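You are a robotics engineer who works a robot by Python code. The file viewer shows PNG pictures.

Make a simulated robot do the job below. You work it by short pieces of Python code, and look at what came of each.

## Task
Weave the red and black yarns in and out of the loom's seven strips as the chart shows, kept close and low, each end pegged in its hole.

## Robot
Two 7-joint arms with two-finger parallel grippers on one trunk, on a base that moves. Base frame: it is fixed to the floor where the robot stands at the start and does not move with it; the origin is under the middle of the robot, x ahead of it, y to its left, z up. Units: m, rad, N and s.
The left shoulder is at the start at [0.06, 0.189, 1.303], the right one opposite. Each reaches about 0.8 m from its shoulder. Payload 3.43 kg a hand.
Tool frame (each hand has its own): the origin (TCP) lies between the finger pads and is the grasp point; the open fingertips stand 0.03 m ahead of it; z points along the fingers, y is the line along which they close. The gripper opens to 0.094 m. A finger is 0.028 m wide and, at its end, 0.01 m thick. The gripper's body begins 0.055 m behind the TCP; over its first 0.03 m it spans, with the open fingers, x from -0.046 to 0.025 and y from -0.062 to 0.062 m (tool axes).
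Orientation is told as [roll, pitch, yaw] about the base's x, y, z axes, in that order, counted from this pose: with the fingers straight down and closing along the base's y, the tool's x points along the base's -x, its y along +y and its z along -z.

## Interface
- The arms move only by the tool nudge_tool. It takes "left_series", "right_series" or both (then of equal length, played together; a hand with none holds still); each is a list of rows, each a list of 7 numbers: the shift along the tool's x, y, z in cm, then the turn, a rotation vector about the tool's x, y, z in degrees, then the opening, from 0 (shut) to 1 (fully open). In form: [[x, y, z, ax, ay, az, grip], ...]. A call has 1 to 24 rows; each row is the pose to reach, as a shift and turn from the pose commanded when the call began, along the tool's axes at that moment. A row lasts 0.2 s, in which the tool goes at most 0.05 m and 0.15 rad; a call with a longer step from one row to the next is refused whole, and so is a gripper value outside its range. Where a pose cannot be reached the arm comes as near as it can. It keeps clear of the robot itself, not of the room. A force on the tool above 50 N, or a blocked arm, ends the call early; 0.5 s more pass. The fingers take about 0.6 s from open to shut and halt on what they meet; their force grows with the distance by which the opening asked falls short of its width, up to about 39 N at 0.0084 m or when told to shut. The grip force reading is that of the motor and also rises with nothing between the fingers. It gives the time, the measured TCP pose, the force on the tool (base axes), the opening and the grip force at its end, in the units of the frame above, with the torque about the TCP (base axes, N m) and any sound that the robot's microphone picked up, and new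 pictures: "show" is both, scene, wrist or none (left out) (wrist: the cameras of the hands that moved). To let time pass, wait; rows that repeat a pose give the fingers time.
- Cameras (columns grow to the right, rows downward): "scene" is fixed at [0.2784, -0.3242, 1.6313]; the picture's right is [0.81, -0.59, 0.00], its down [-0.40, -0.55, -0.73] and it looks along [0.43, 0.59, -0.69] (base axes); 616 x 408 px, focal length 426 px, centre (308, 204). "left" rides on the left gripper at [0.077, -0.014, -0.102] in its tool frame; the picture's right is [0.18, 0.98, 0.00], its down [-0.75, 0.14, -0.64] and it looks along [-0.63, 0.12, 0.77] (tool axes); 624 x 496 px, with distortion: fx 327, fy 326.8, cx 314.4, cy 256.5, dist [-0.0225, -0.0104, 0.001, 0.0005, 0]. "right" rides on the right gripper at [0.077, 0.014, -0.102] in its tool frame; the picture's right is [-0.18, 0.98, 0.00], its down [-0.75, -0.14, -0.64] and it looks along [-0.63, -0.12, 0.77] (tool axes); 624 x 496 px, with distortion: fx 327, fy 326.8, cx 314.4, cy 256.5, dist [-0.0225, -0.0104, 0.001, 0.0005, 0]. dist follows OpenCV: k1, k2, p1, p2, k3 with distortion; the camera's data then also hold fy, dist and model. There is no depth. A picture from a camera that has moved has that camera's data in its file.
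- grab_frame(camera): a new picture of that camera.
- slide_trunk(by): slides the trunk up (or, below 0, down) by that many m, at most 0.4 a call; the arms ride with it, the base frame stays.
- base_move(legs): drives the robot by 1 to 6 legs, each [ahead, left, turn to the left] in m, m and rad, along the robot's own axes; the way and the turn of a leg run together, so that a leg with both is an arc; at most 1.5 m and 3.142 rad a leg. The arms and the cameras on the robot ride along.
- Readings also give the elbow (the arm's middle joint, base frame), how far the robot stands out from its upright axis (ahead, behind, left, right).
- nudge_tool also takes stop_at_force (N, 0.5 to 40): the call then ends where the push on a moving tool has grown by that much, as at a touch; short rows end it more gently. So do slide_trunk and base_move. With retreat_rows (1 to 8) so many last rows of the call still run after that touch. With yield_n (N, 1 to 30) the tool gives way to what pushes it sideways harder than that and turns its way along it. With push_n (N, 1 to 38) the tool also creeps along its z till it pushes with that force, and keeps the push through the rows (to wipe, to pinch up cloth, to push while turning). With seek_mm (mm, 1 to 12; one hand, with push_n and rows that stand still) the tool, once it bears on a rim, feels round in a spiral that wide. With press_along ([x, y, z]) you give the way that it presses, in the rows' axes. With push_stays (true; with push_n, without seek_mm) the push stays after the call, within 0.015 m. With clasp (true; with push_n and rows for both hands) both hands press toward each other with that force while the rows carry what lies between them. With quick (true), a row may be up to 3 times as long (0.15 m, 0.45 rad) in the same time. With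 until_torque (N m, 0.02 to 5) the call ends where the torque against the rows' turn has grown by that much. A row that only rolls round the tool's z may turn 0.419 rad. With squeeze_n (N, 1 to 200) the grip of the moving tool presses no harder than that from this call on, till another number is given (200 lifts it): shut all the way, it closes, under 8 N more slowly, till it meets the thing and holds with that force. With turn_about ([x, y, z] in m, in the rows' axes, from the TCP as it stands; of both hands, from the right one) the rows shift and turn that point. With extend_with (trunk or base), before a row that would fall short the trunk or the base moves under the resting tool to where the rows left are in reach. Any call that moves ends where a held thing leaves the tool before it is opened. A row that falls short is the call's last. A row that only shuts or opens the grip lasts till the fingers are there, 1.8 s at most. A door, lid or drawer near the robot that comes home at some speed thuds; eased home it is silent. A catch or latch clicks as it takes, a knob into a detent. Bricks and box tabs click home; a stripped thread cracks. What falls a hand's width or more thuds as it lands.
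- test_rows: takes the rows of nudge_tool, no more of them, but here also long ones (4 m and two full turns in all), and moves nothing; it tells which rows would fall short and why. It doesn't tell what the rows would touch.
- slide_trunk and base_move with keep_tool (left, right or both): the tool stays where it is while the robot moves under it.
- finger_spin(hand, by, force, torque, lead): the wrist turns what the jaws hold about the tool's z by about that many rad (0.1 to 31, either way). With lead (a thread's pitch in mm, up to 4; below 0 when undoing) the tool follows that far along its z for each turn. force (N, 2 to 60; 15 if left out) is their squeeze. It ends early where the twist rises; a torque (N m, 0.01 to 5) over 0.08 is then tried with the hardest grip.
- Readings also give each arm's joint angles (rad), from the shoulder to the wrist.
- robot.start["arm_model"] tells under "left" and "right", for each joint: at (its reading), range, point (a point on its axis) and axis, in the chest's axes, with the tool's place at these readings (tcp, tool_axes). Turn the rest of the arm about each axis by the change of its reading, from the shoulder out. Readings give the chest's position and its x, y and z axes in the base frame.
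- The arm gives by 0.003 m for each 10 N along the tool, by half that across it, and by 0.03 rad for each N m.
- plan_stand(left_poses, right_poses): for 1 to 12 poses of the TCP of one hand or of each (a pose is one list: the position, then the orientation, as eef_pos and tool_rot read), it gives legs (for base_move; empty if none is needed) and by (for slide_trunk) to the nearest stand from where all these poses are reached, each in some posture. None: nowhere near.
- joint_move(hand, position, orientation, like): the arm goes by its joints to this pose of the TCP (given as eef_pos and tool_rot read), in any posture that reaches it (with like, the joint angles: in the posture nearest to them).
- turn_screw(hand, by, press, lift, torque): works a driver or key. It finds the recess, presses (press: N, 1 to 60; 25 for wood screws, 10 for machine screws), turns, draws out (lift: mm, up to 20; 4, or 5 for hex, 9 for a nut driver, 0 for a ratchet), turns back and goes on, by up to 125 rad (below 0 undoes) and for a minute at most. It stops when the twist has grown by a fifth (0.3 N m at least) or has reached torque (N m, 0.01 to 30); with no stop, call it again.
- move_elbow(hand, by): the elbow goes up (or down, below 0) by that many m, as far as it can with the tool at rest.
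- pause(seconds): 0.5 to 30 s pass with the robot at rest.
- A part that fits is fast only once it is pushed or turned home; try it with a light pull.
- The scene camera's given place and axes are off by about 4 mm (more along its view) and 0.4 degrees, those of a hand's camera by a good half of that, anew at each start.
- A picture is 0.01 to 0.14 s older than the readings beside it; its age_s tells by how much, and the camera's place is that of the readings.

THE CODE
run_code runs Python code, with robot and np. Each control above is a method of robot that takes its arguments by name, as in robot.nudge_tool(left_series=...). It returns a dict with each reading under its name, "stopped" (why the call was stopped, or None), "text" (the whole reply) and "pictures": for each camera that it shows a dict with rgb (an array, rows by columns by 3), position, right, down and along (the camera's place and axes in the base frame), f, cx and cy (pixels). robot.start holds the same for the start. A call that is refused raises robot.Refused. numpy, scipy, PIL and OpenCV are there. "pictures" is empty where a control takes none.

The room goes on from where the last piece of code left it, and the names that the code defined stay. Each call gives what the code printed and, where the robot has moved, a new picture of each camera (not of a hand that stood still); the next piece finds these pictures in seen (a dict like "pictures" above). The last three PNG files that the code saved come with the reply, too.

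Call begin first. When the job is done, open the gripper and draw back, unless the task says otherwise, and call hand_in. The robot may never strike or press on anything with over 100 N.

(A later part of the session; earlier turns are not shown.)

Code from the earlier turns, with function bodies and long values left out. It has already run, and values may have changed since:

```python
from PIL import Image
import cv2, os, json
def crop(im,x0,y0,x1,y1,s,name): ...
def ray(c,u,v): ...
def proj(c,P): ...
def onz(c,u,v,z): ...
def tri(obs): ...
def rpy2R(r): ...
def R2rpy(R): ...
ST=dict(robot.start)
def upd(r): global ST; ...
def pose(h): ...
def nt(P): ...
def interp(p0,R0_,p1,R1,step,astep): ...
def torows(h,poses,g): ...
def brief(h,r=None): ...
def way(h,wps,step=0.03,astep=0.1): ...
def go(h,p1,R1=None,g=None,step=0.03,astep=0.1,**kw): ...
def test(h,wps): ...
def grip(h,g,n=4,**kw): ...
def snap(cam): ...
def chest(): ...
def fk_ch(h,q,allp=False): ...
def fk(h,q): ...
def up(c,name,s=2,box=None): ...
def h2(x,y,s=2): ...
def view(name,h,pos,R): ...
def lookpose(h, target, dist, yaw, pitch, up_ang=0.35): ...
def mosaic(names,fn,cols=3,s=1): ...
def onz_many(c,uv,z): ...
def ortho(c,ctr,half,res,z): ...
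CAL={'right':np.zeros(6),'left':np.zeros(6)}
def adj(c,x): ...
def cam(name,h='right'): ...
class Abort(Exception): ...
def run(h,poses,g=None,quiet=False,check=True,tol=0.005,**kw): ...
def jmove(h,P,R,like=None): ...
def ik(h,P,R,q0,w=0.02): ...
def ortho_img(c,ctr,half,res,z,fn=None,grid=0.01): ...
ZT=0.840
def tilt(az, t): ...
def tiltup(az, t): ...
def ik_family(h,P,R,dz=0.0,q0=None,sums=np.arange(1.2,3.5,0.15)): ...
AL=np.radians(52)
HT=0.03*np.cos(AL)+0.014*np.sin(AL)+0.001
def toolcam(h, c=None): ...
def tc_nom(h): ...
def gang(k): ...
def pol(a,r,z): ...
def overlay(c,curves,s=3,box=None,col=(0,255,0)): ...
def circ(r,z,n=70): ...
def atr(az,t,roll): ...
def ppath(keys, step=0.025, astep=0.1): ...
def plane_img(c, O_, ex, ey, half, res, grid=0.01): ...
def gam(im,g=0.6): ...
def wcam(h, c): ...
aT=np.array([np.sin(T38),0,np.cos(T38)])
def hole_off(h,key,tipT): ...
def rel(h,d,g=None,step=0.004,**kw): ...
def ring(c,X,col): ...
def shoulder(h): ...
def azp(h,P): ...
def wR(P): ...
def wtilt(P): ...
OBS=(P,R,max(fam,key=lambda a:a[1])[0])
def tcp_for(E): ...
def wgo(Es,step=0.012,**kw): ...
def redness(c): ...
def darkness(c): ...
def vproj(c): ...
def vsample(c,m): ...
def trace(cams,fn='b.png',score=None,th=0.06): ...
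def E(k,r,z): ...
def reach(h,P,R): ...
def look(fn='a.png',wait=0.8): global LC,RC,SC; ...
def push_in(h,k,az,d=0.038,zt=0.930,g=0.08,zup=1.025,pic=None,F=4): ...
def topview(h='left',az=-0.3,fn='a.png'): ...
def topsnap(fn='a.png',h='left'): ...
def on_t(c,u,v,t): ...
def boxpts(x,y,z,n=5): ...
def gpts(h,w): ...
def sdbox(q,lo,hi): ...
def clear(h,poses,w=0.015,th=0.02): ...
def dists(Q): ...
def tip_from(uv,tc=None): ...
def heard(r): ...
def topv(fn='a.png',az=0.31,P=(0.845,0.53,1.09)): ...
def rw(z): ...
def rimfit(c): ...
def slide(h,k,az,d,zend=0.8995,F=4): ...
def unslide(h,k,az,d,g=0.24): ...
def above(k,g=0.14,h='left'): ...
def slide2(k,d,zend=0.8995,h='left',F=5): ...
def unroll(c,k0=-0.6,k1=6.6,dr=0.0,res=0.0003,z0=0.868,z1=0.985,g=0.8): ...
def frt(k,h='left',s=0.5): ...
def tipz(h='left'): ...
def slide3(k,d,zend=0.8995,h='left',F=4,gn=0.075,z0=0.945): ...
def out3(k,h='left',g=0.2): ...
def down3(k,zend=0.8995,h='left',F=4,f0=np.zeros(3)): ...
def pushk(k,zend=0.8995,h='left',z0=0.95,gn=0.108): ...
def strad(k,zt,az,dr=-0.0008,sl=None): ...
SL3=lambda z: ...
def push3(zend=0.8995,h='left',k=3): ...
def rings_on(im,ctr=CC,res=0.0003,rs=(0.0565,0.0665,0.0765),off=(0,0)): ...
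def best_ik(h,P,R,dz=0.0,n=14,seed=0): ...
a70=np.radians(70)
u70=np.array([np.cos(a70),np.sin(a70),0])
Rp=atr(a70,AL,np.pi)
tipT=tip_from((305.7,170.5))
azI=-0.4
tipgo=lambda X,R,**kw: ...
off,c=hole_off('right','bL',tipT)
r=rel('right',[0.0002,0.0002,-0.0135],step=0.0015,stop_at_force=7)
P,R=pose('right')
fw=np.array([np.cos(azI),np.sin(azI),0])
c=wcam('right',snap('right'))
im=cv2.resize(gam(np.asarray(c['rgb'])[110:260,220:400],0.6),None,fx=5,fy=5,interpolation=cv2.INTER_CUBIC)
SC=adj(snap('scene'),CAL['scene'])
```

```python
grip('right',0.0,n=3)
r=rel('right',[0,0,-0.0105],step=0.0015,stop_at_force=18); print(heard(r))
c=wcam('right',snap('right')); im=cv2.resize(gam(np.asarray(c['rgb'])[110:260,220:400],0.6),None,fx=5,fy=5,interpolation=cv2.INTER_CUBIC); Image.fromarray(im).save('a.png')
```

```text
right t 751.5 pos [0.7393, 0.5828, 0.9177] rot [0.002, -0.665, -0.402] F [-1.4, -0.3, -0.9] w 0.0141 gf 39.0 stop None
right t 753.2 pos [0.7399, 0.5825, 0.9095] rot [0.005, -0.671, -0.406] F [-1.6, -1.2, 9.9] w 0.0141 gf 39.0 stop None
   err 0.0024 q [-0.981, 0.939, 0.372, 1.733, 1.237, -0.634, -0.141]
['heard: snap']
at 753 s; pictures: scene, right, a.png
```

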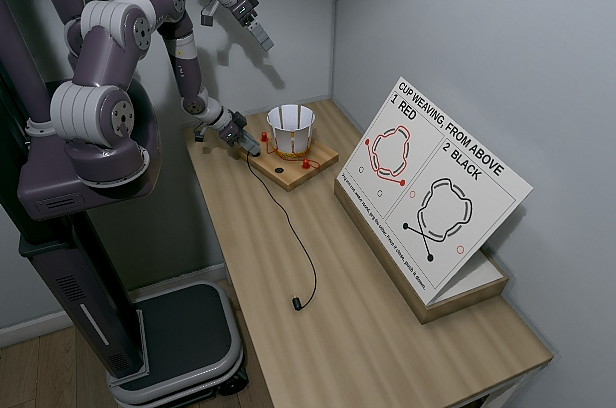

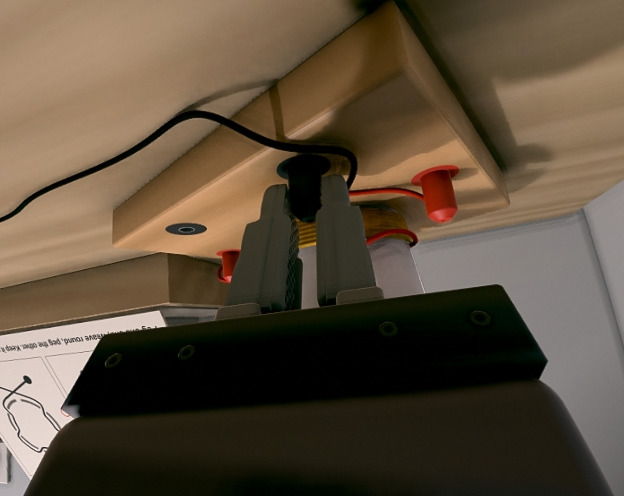

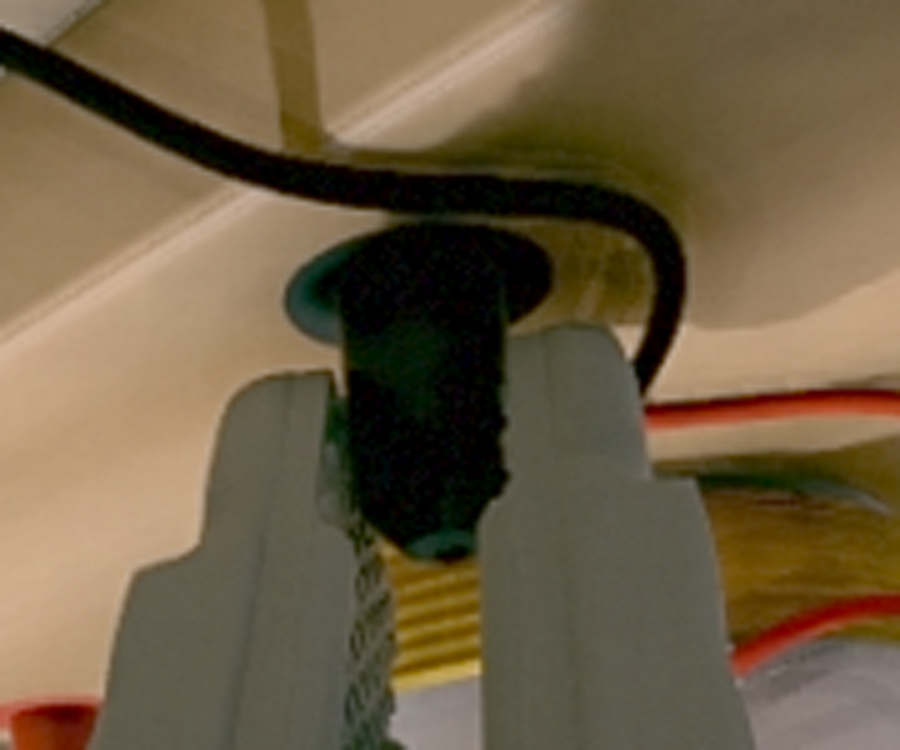

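```python
grip('right',0.28,n=3)
P,R=pose('right'); go('right',P-R[:,2]*0.05,R,step=0.006,quiet=True)
upd(robot.pause(seconds=0.5)); c=wcam('right',snap('right')); up(c,'a.png',3,(150,0,470,260))
P1=np.array([0.68,0.50,1.02]); go('right',P1,tilt(azp('right',P1),0.75),step=0.015,astep=0.08)
SC=adj(snap('scene'),CAL['scene']); up(SC,'b.png',4,(190,80,370,330))
```

```text
right t 754.6 pos [0.7407, 0.5837, 0.9106] rot [0.0, -0.666, -0.405] F [0.0, -1.1, 0.6] w 0.0266 gf 0.1 stop None
right t 759.7 pos [0.6802, 0.4987, 1.0193] rot [0.005, -0.752, 0.303] F [0.0, -0.6, -0.4] w 0.0266 gf 0.1 stop None
   err 0.0015 q [-0.548, 0.328, 0.681, 2.288, -0.017, -0.908, 0.002]
at 760 s; pictures: scene, right, a.png, b.png
```

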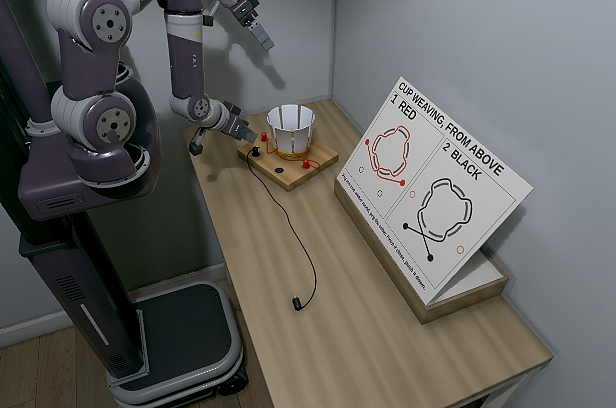

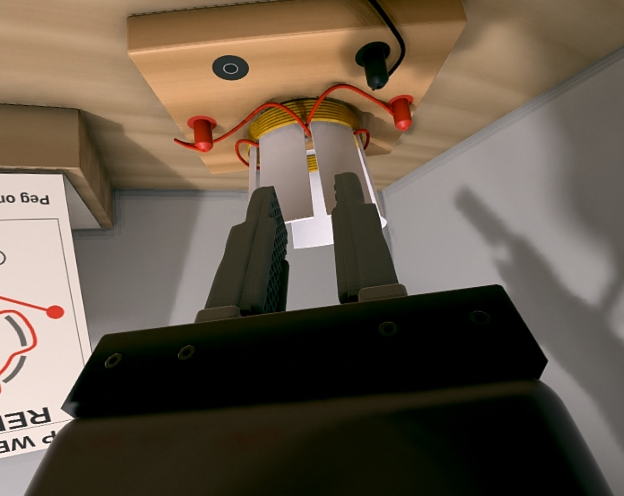

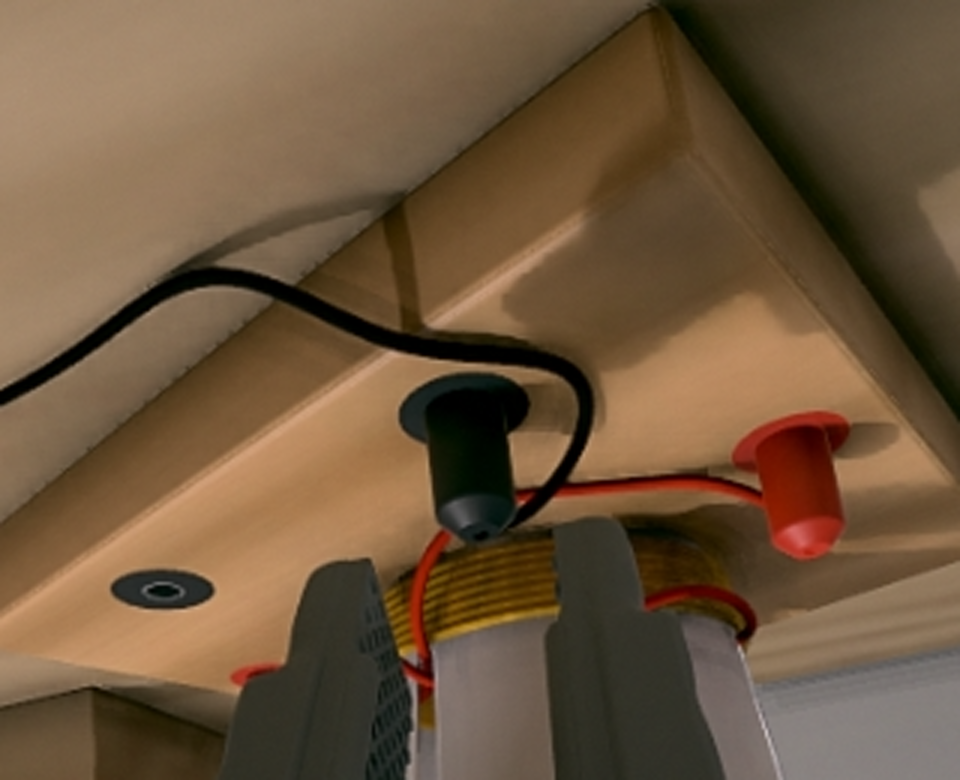

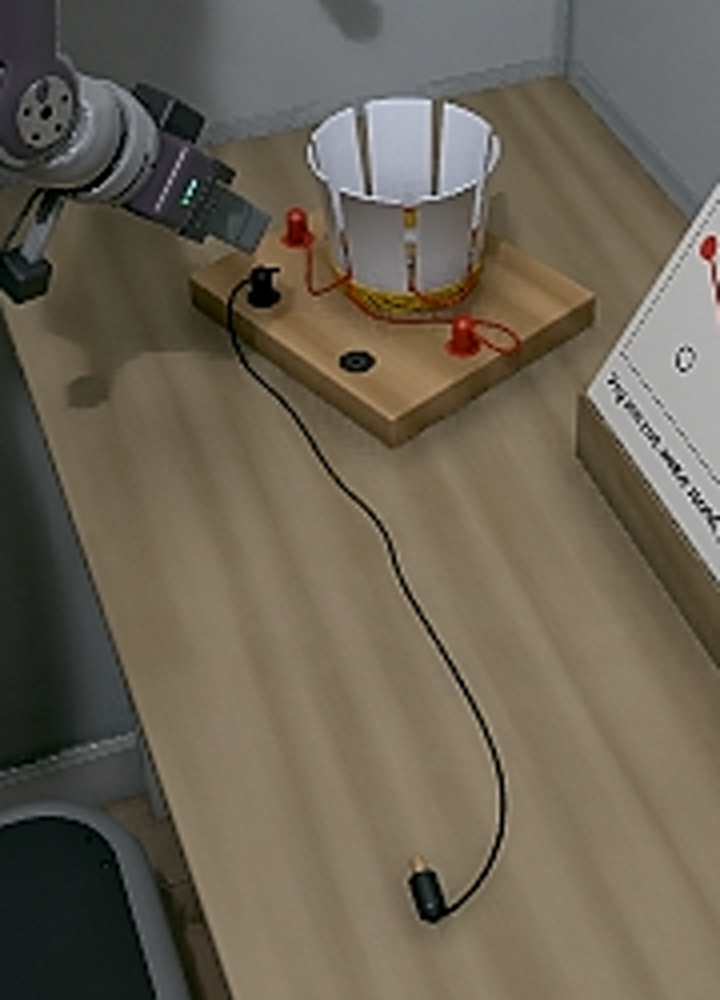

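```python
keys=[[*pose('right')[0],azp('right',pose('right')[0]),0.75,0],[0.67,0.42,1.02,0.3,0.8,-0.3],[0.64,0.30,1.02,0.6,AL,-np.pi/2],[0.60,0.18,1.0,1.05,AL,-np.pi+0.5],[0.562,0.088,0.96,a70,AL,-np.pi],[0.555,0.072,0.90,a70,AL,-np.pi]]
ps=ppath(keys,step=0.02,astep=0.11); clear('right',ps,w=0.028,th=0.04)
run('right',ps,g=0.30)
upd(robot.pause(seconds=0.5)); c=wcam('right',snap('right'))
im=ortho_img(c,np.array([0.57,0.10]),0.045,0.00014,0.848)
print(pose('right')[0]); Image.fromarray(gam(im,0.8)).save('a.png')
```

```text
clearances {('fing', 'table'): (0.0309, 44)}
right t 770.3 pos [0.5553, 0.0748, 0.8992] rot [-0.006, 0.909, -1.924] F [-0.1, 0.9, 0.4] w 0.0284 gf 0.1 stop None
   err 0.0029 q [1.021, 1.318, 0.368, 0.82, -2.648, -1.45, -2.775]
[0.5553 0.0747 0.8992]
at 771 s; pictures: scene, right, a.png
```

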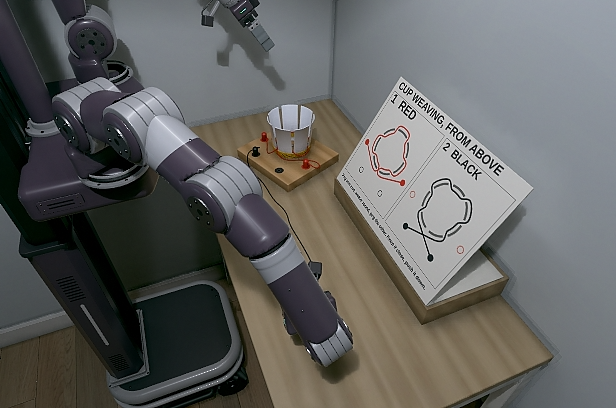

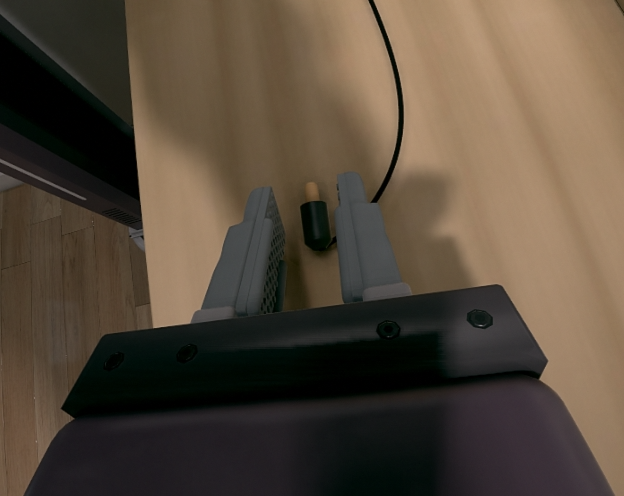

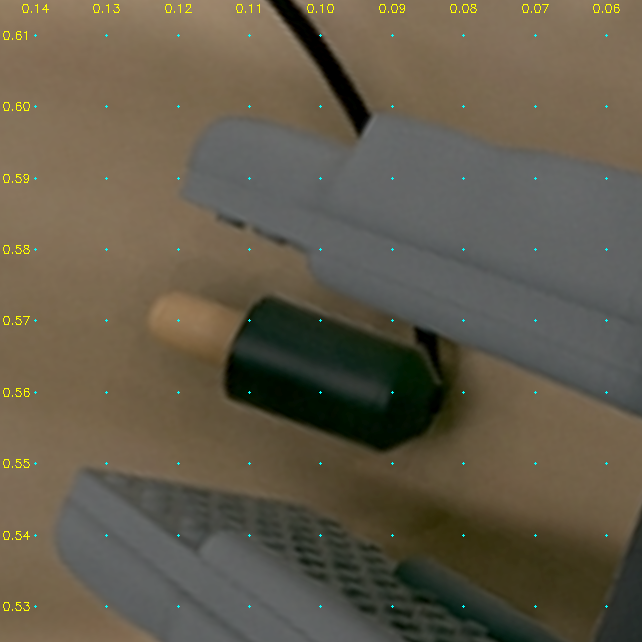

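```python
ex=np.array([0.5575,0.085,0.0]); Pg=ex+0.007*u70+[0,0,0.872]
go('right',Pg+[0,0,0.012],Rp,g=0.25,step=0.005,quiet=True)
r=go('right',Pg,Rp,step=0.002,stop_at_force=4)
grip('right',0.0,n=3)
rel('right',[0,0,0.006],step=0.003,quiet=True)
P,_=pose('right')
run('right',way('right',[(P+0.06*u70+[-0.02,0,0],Rp),(P+0.15*u70+[-0.025,0,0],Rp)],0.008),quiet=True)
P,_=pose('right'); go('right',[P[0],P[1],0.8722],Rp,step=0.002,stop_at_force=4)
grip('right',0.30,n=3)
rel('right',np.array([0,0,0.026])-0.018*u70,step=0.006,quiet=True)
upd(robot.pause(seconds=0.5)); c=wcam('right',snap('right'))
im=ortho_img(c,np.round(P[:2]+0.01*u70[:2],2),0.045,0.00014,0.848)
print(pose('right')[0]); Image.fromarray(gam(im,0.8)).save('a.png')
```

```text
right t 773.7 pos [0.5599, 0.0923, 0.8713] rot [0.006, 0.91, -1.914] F [-0.1, -0.9, -0.1] w 0.0232 gf 0.0 stop None
   err 0.0010 q [1.005, 1.36, 0.394, 0.813, -2.628, -1.391, -2.803]
right t 774.7 pos [0.5587, 0.0909, 0.8715] rot [0.005, 0.91, -1.917] F [0.0, 0.1, 0.9] w 0.0144 gf 39.0 stop None
right t 780.8 pos [0.5857, 0.232, 0.8731] rot [-0.001, 0.903, -1.922] F [-0.6, 0.1, 0.1] w 0.0144 gf 39.3 stop None
   err 0.0010 q [0.813, 0.99, 0.752, 1.239, -2.375, -1.012, -3.0]
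right t 781.8 pos [0.5857, 0.2316, 0.8731] rot [-0.003, 0.903, -1.922] F [0.6, -0.3, -0.6] w 0.0284 gf 0.1 stop None
[0.5776 0.2156 0.8981]
at 784 s; pictures: scene, right, a.png
```

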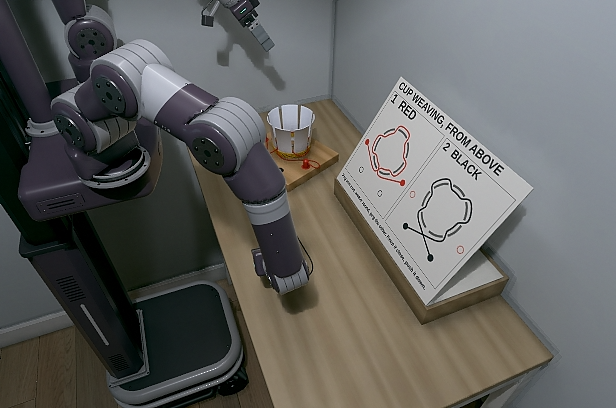

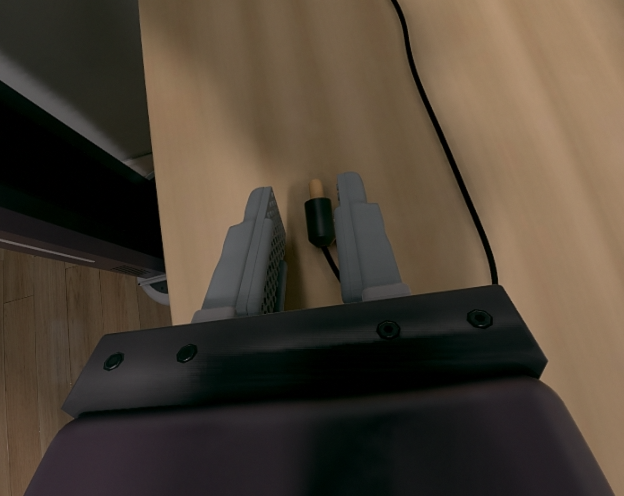

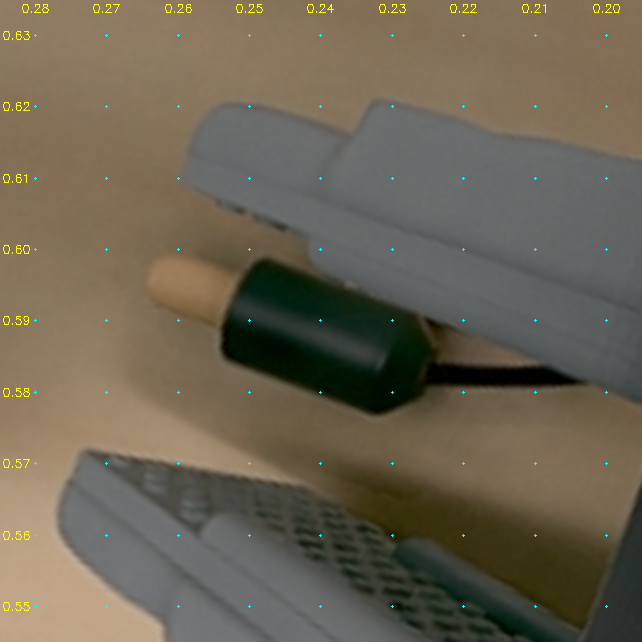

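```python
Pg=np.array([0.5818,0.2236,ZT+HT])
go('right',Pg+[0,0,0.010],Rp,step=0.005,quiet=True)
go('right',Pg,Rp,step=0.002,stop_at_force=5)
grip('right',0.0,n=3)
rel('right',[0,0,0.05],step=0.01)
c=wcam('right',snap('right'))
im=overlay(toolcam('right',c),[np.array([[0.0084,0,0.0477]])-np.outer(np.arange(0,0.044,0.004),aT)],s=5,box=(240,130,380,270))
Image.fromarray(gam(im,0.8)).save('a.png')
```

```text
right t 786.5 pos [0.5828, 0.2212, 0.8721] rot [0.005, 0.91, -1.913] F [0.2, -0.2, -0.6] w 0.0284 gf 0.1 stop None
   err 0.0031 q [0.84, 1.016, 0.73, 1.21, -2.407, -1.042, -2.988]
right t 787.5 pos [0.5829, 0.2208, 0.8721] rot [0.003, 0.91, -1.915] F [0.2, -0.1, -0.6] w 0.0143 gf 39.4 stop None
right t 788.9 pos [0.5822, 0.2205, 0.922] rot [0.003, 0.91, -1.915] F [0.6, -1.0, -0.5] w 0.0143 gf 39.3 stop None
   err 0.0008 q [0.84, 0.838, 0.744, 1.339, -2.421, -1.066, -2.96]
at 789 s; pictures: scene, right, a.png
```

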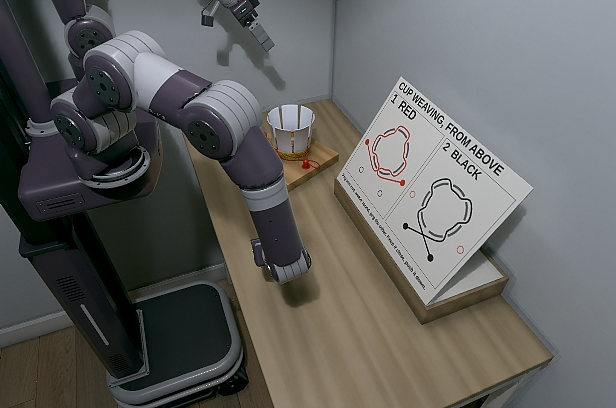

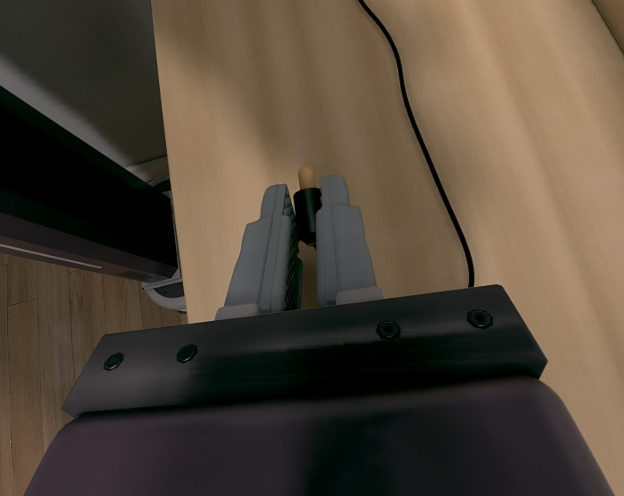

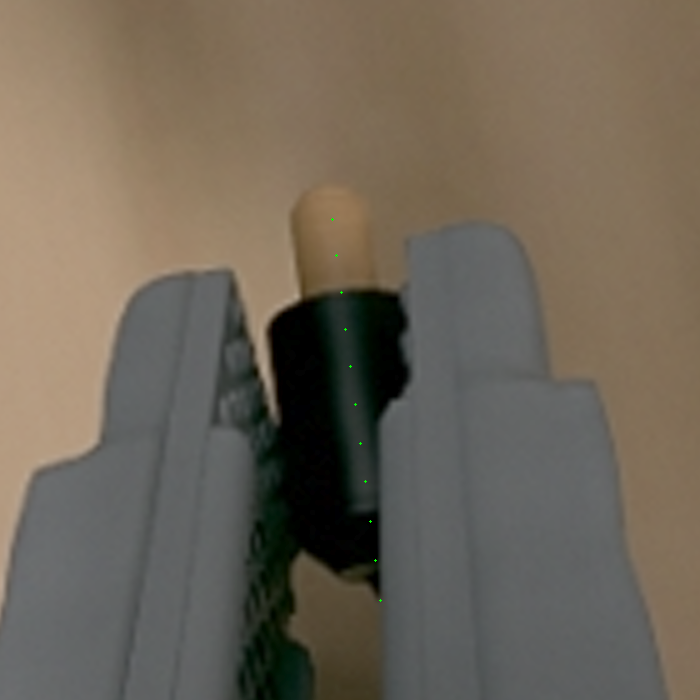

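```python
Pe=np.array([0.67,0.40,1.10])
keys=[[*pose('right')[0],a70,AL,-np.pi],[0.60,0.24,1.02,1.1,AL,-np.pi+0.5],[0.64,0.31,1.07,0.6,AL,-np.pi/2],[0.66,0.37,1.09,0.15,0.8,-0.3],[*Pe,azp('right',Pe),0.75,0]]
ps=ppath(keys,step=0.02,astep=0.11); clear('right',ps,w=0.015,th=0.05)
run('right',ps)
go('right',Pe+[0.03,0,0.0],tilt(azp('right',Pe),0.1),astep=0.06)
upd(robot.slide_trunk(by=0.18)); print(chest()[0],pose('left')[0],pose('right')[0],ST['left_joint angles'])
```

```text
clearances {}
right t 799.4 pos [0.671, 0.4006, 1.1004] rot [0.001, -0.745, 0.001] F [0.7, -0.9, 0.0] w 0.0143 gf 39.0 stop None
   err 0.0012 q [-0.265, -0.059, 0.557, 2.489, 0.005, -0.59, 0.0]
right t 802.2 pos [0.7005, 0.4012, 1.0993] rot [-0.001, -0.098, 0.005] F [-0.9, 0.2, -0.5] w 0.0143 gf 39.0 stop None
   err 0.0015 q [-0.264, 0.255, 0.22, 2.087, -0.002, 0.48, 0.002]
[0.3516 0.5975 1.4158] [0.8433 0.6682 1.3594] [0.7005 0.4002 1.2793] [0.012, -0.094, 0.499, 1.967, -0.016, 0.223, 0.019]
at 805 s; pictures: scene, right, left
```

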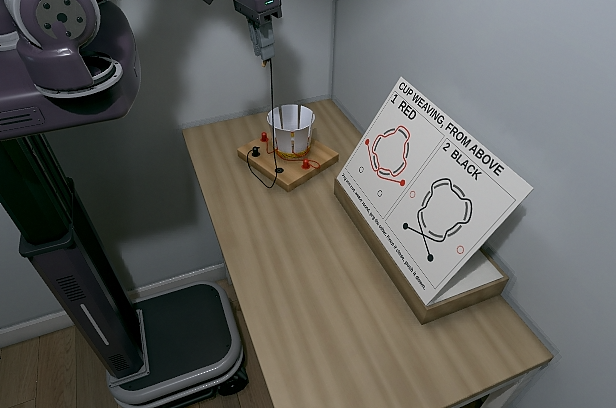

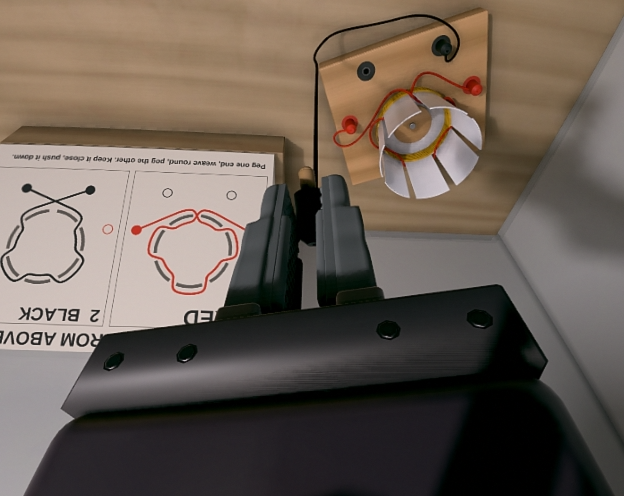

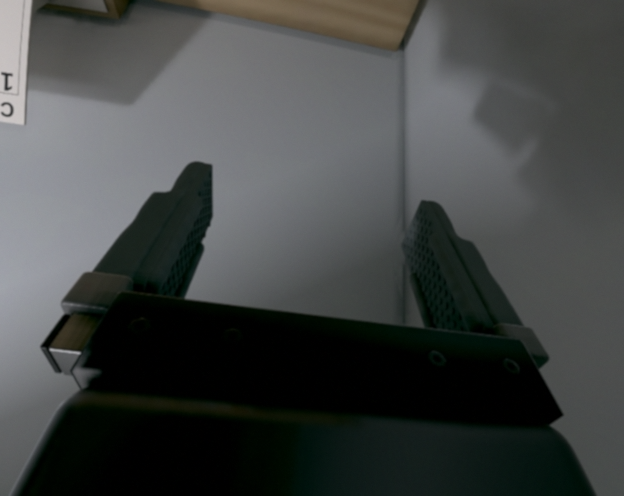

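```python
c=seen['right']; im=np.asarray(c['rgb'])[145:355,0:285][::-1,::-1]
Image.fromarray(cv2.resize(im,None,fx=4,fy=4,interpolation=cv2.INTER_CUBIC)).save('a.png')
P1=np.array([0.77,0.67,1.25])
ps=way('left',[(P1,tilt(azp('left',P1),0.42)),(OBS[0],OBS[1])],0.02,0.06); clear('left',ps,w=0.094,th=0.06)
run('left',ps)
look('b.png')
```

```text
clearances {}
left t 809.6 pos [0.7352, 0.6395, 1.1045] rot [0.003, -0.421, -0.85] F [-0.2, -0.6, 0.2] w 0.0942 gf 0.1 stop None
   err 0.0023 q [-0.012, 0.44, 0.899, 1.927, -0.454, -0.529, -0.141]
at 810 s; pictures: scene, left, a.png, b.png
```

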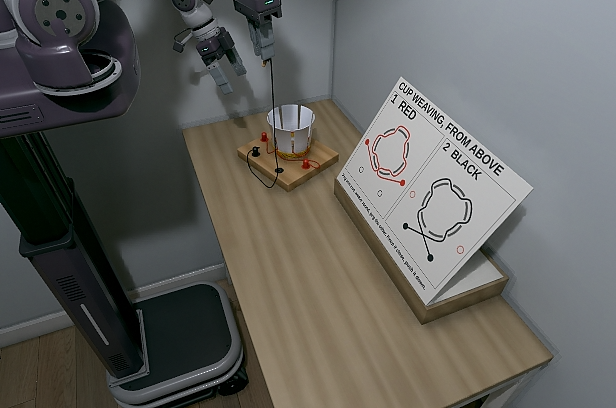

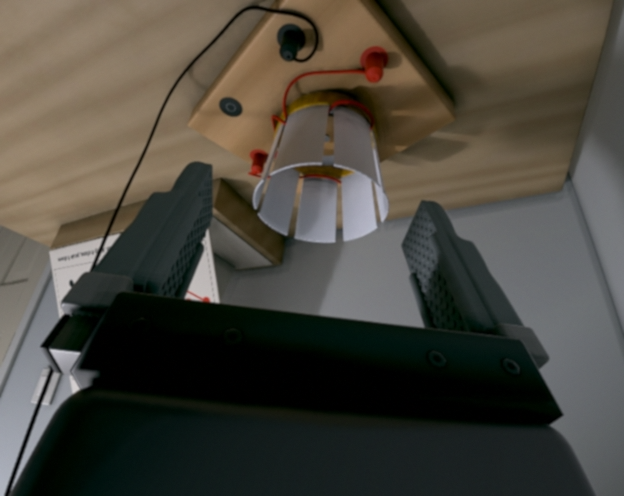

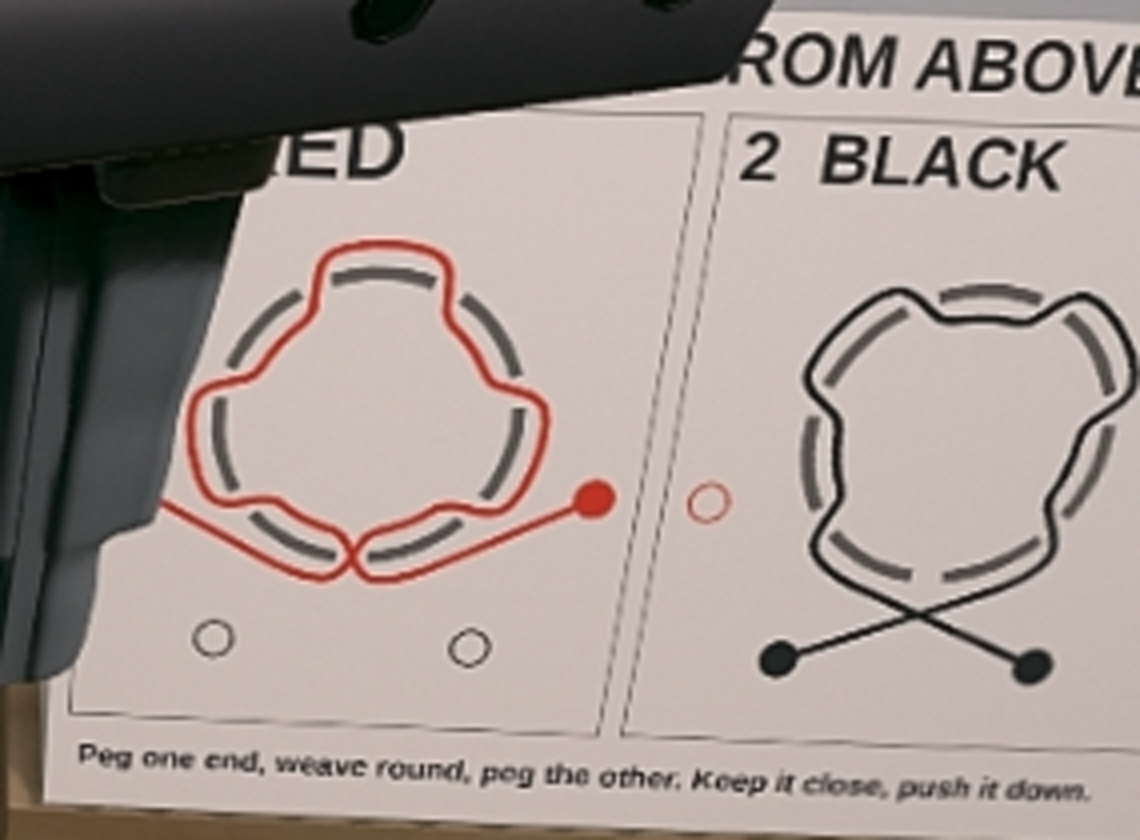

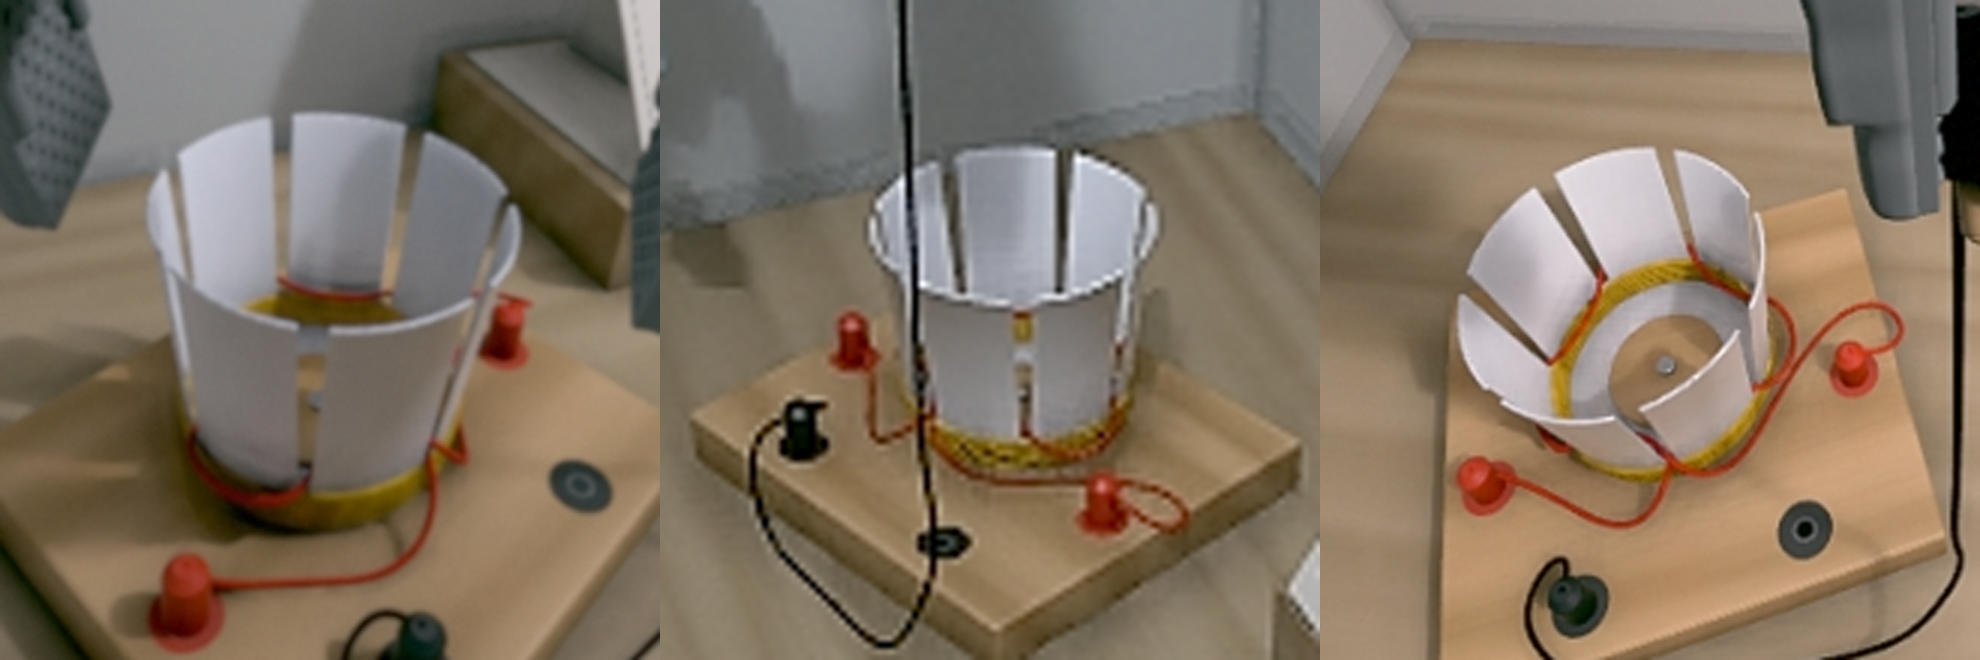

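```python
wgo([np.array([0.735,0.47,1.38]),np.array([0.745,0.54,1.46])],step=0.012)
r=wgo([np.array([0.752,0.56,1.515])],step=0.005,stop_at_force=2.5)
look('a.png'); up(LC,'b.png',2)
```

```text
right t 814.9 pos [0.7229, 0.5354, 1.4604] rot [0.004, -0.478, 0.349] F [0.1, -0.2, -0.8] w 0.0143 gf 38.8 stop None
   err 0.0014 q [-0.614, -0.019, 0.052, 2.011, 0.002, 0.618, 0.005]
right t 818.1 pos [0.7314, 0.555, 1.5144] rot [-0.008, -0.594, 0.401] F [-0.4, -0.6, -1.0] w 0.0143 gf 38.8 stop None
   err 0.0016 q [-0.658, -0.047, 0.003, 1.937, -0.017, 0.653, 0.014]
at 820 s; pictures: scene, right, a.png, b.png
```

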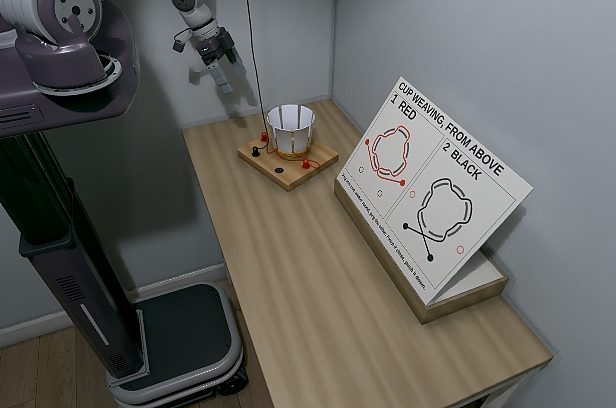

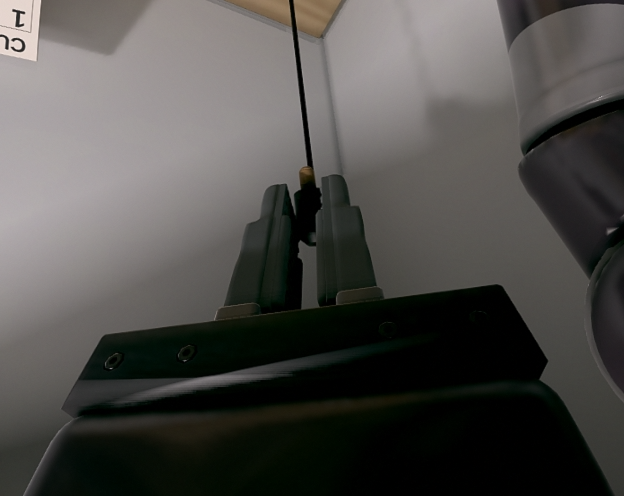

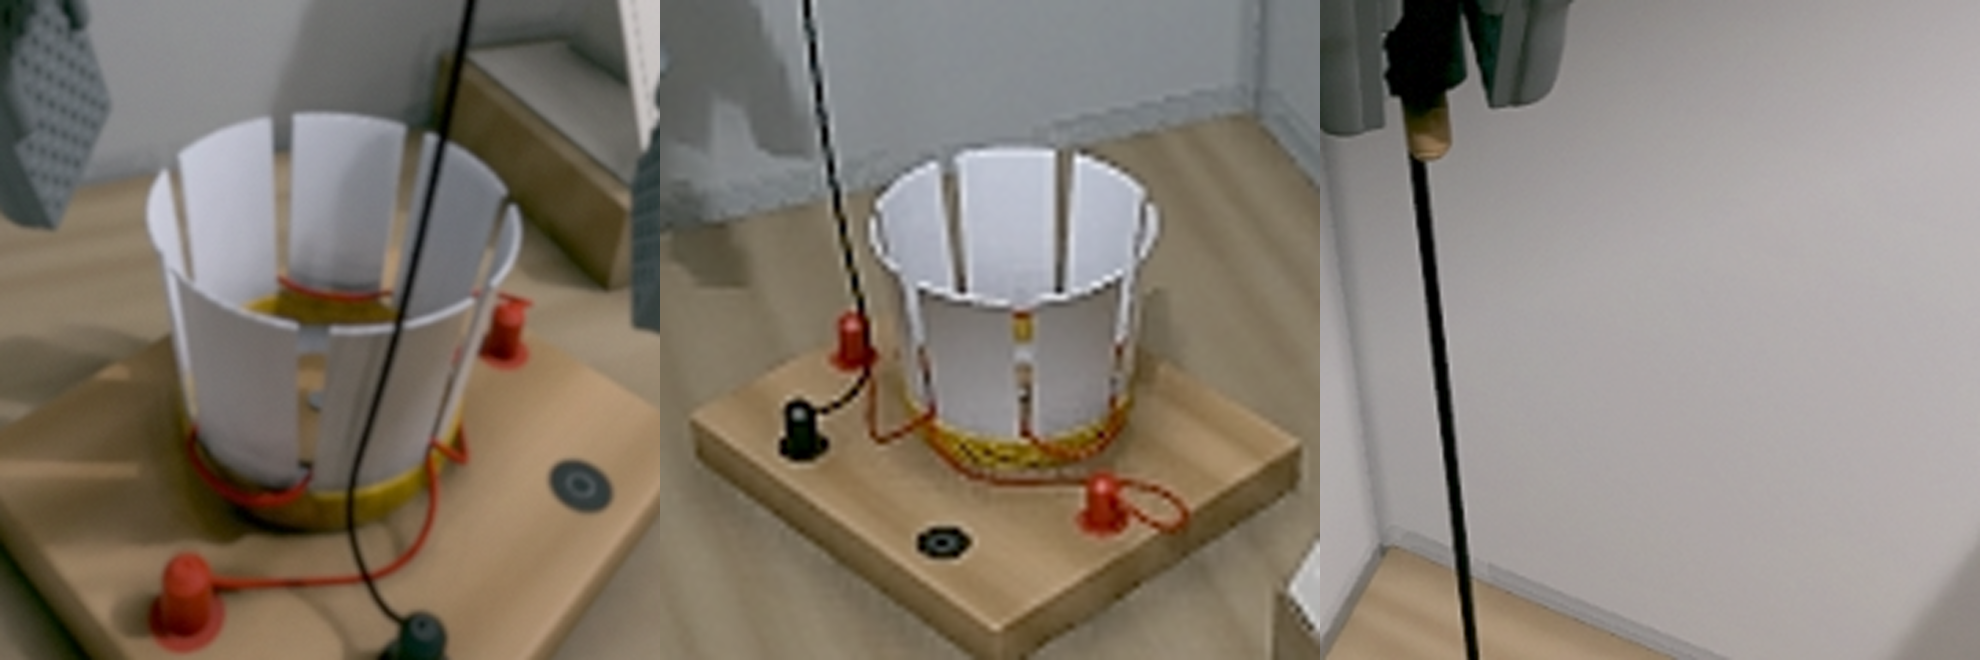

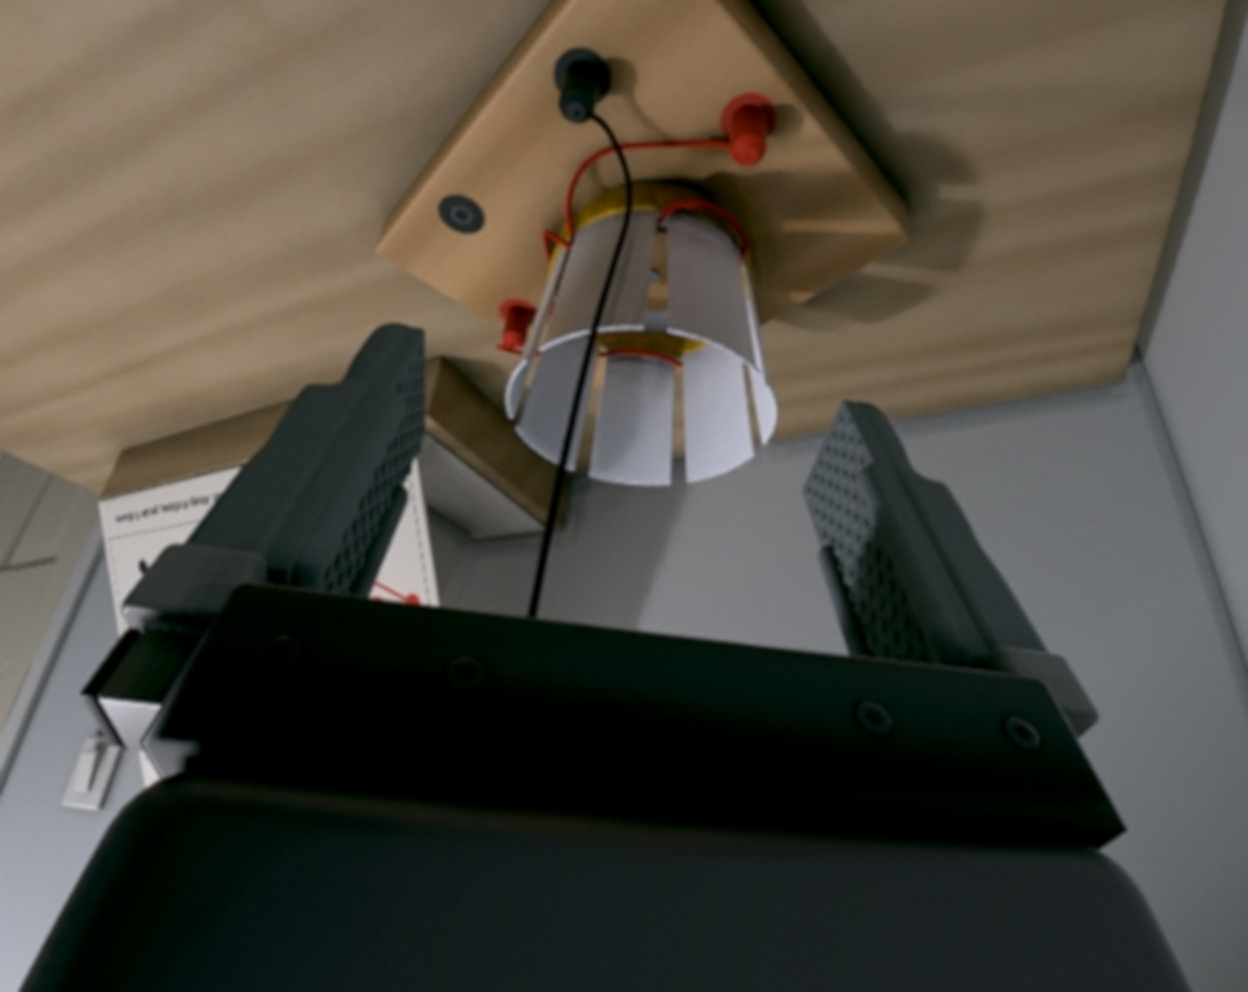

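```python
wgo([E(-0.1,0.125,1.508),E(0.4,0.135,1.485),E(0.9,0.13,1.455),E(1.12,0.11,1.44)],step=0.007)
look('a.png'); Q=trace([LC,SC],'b.png',score=darkness,th=0.05)
```

```text
right t 827.7 pos [0.7849, 0.4356, 1.4404] rot [0.002, -0.478, 0.081] F [-0.3, 0.2, -0.6] w 0.0143 gf 39.4 stop None
   err 0.0022 q [-0.344, 0.099, 0.089, 1.899, -0.002, 0.572, 0.007]
at 829 s; pictures: scene, right, a.png, b.png
```

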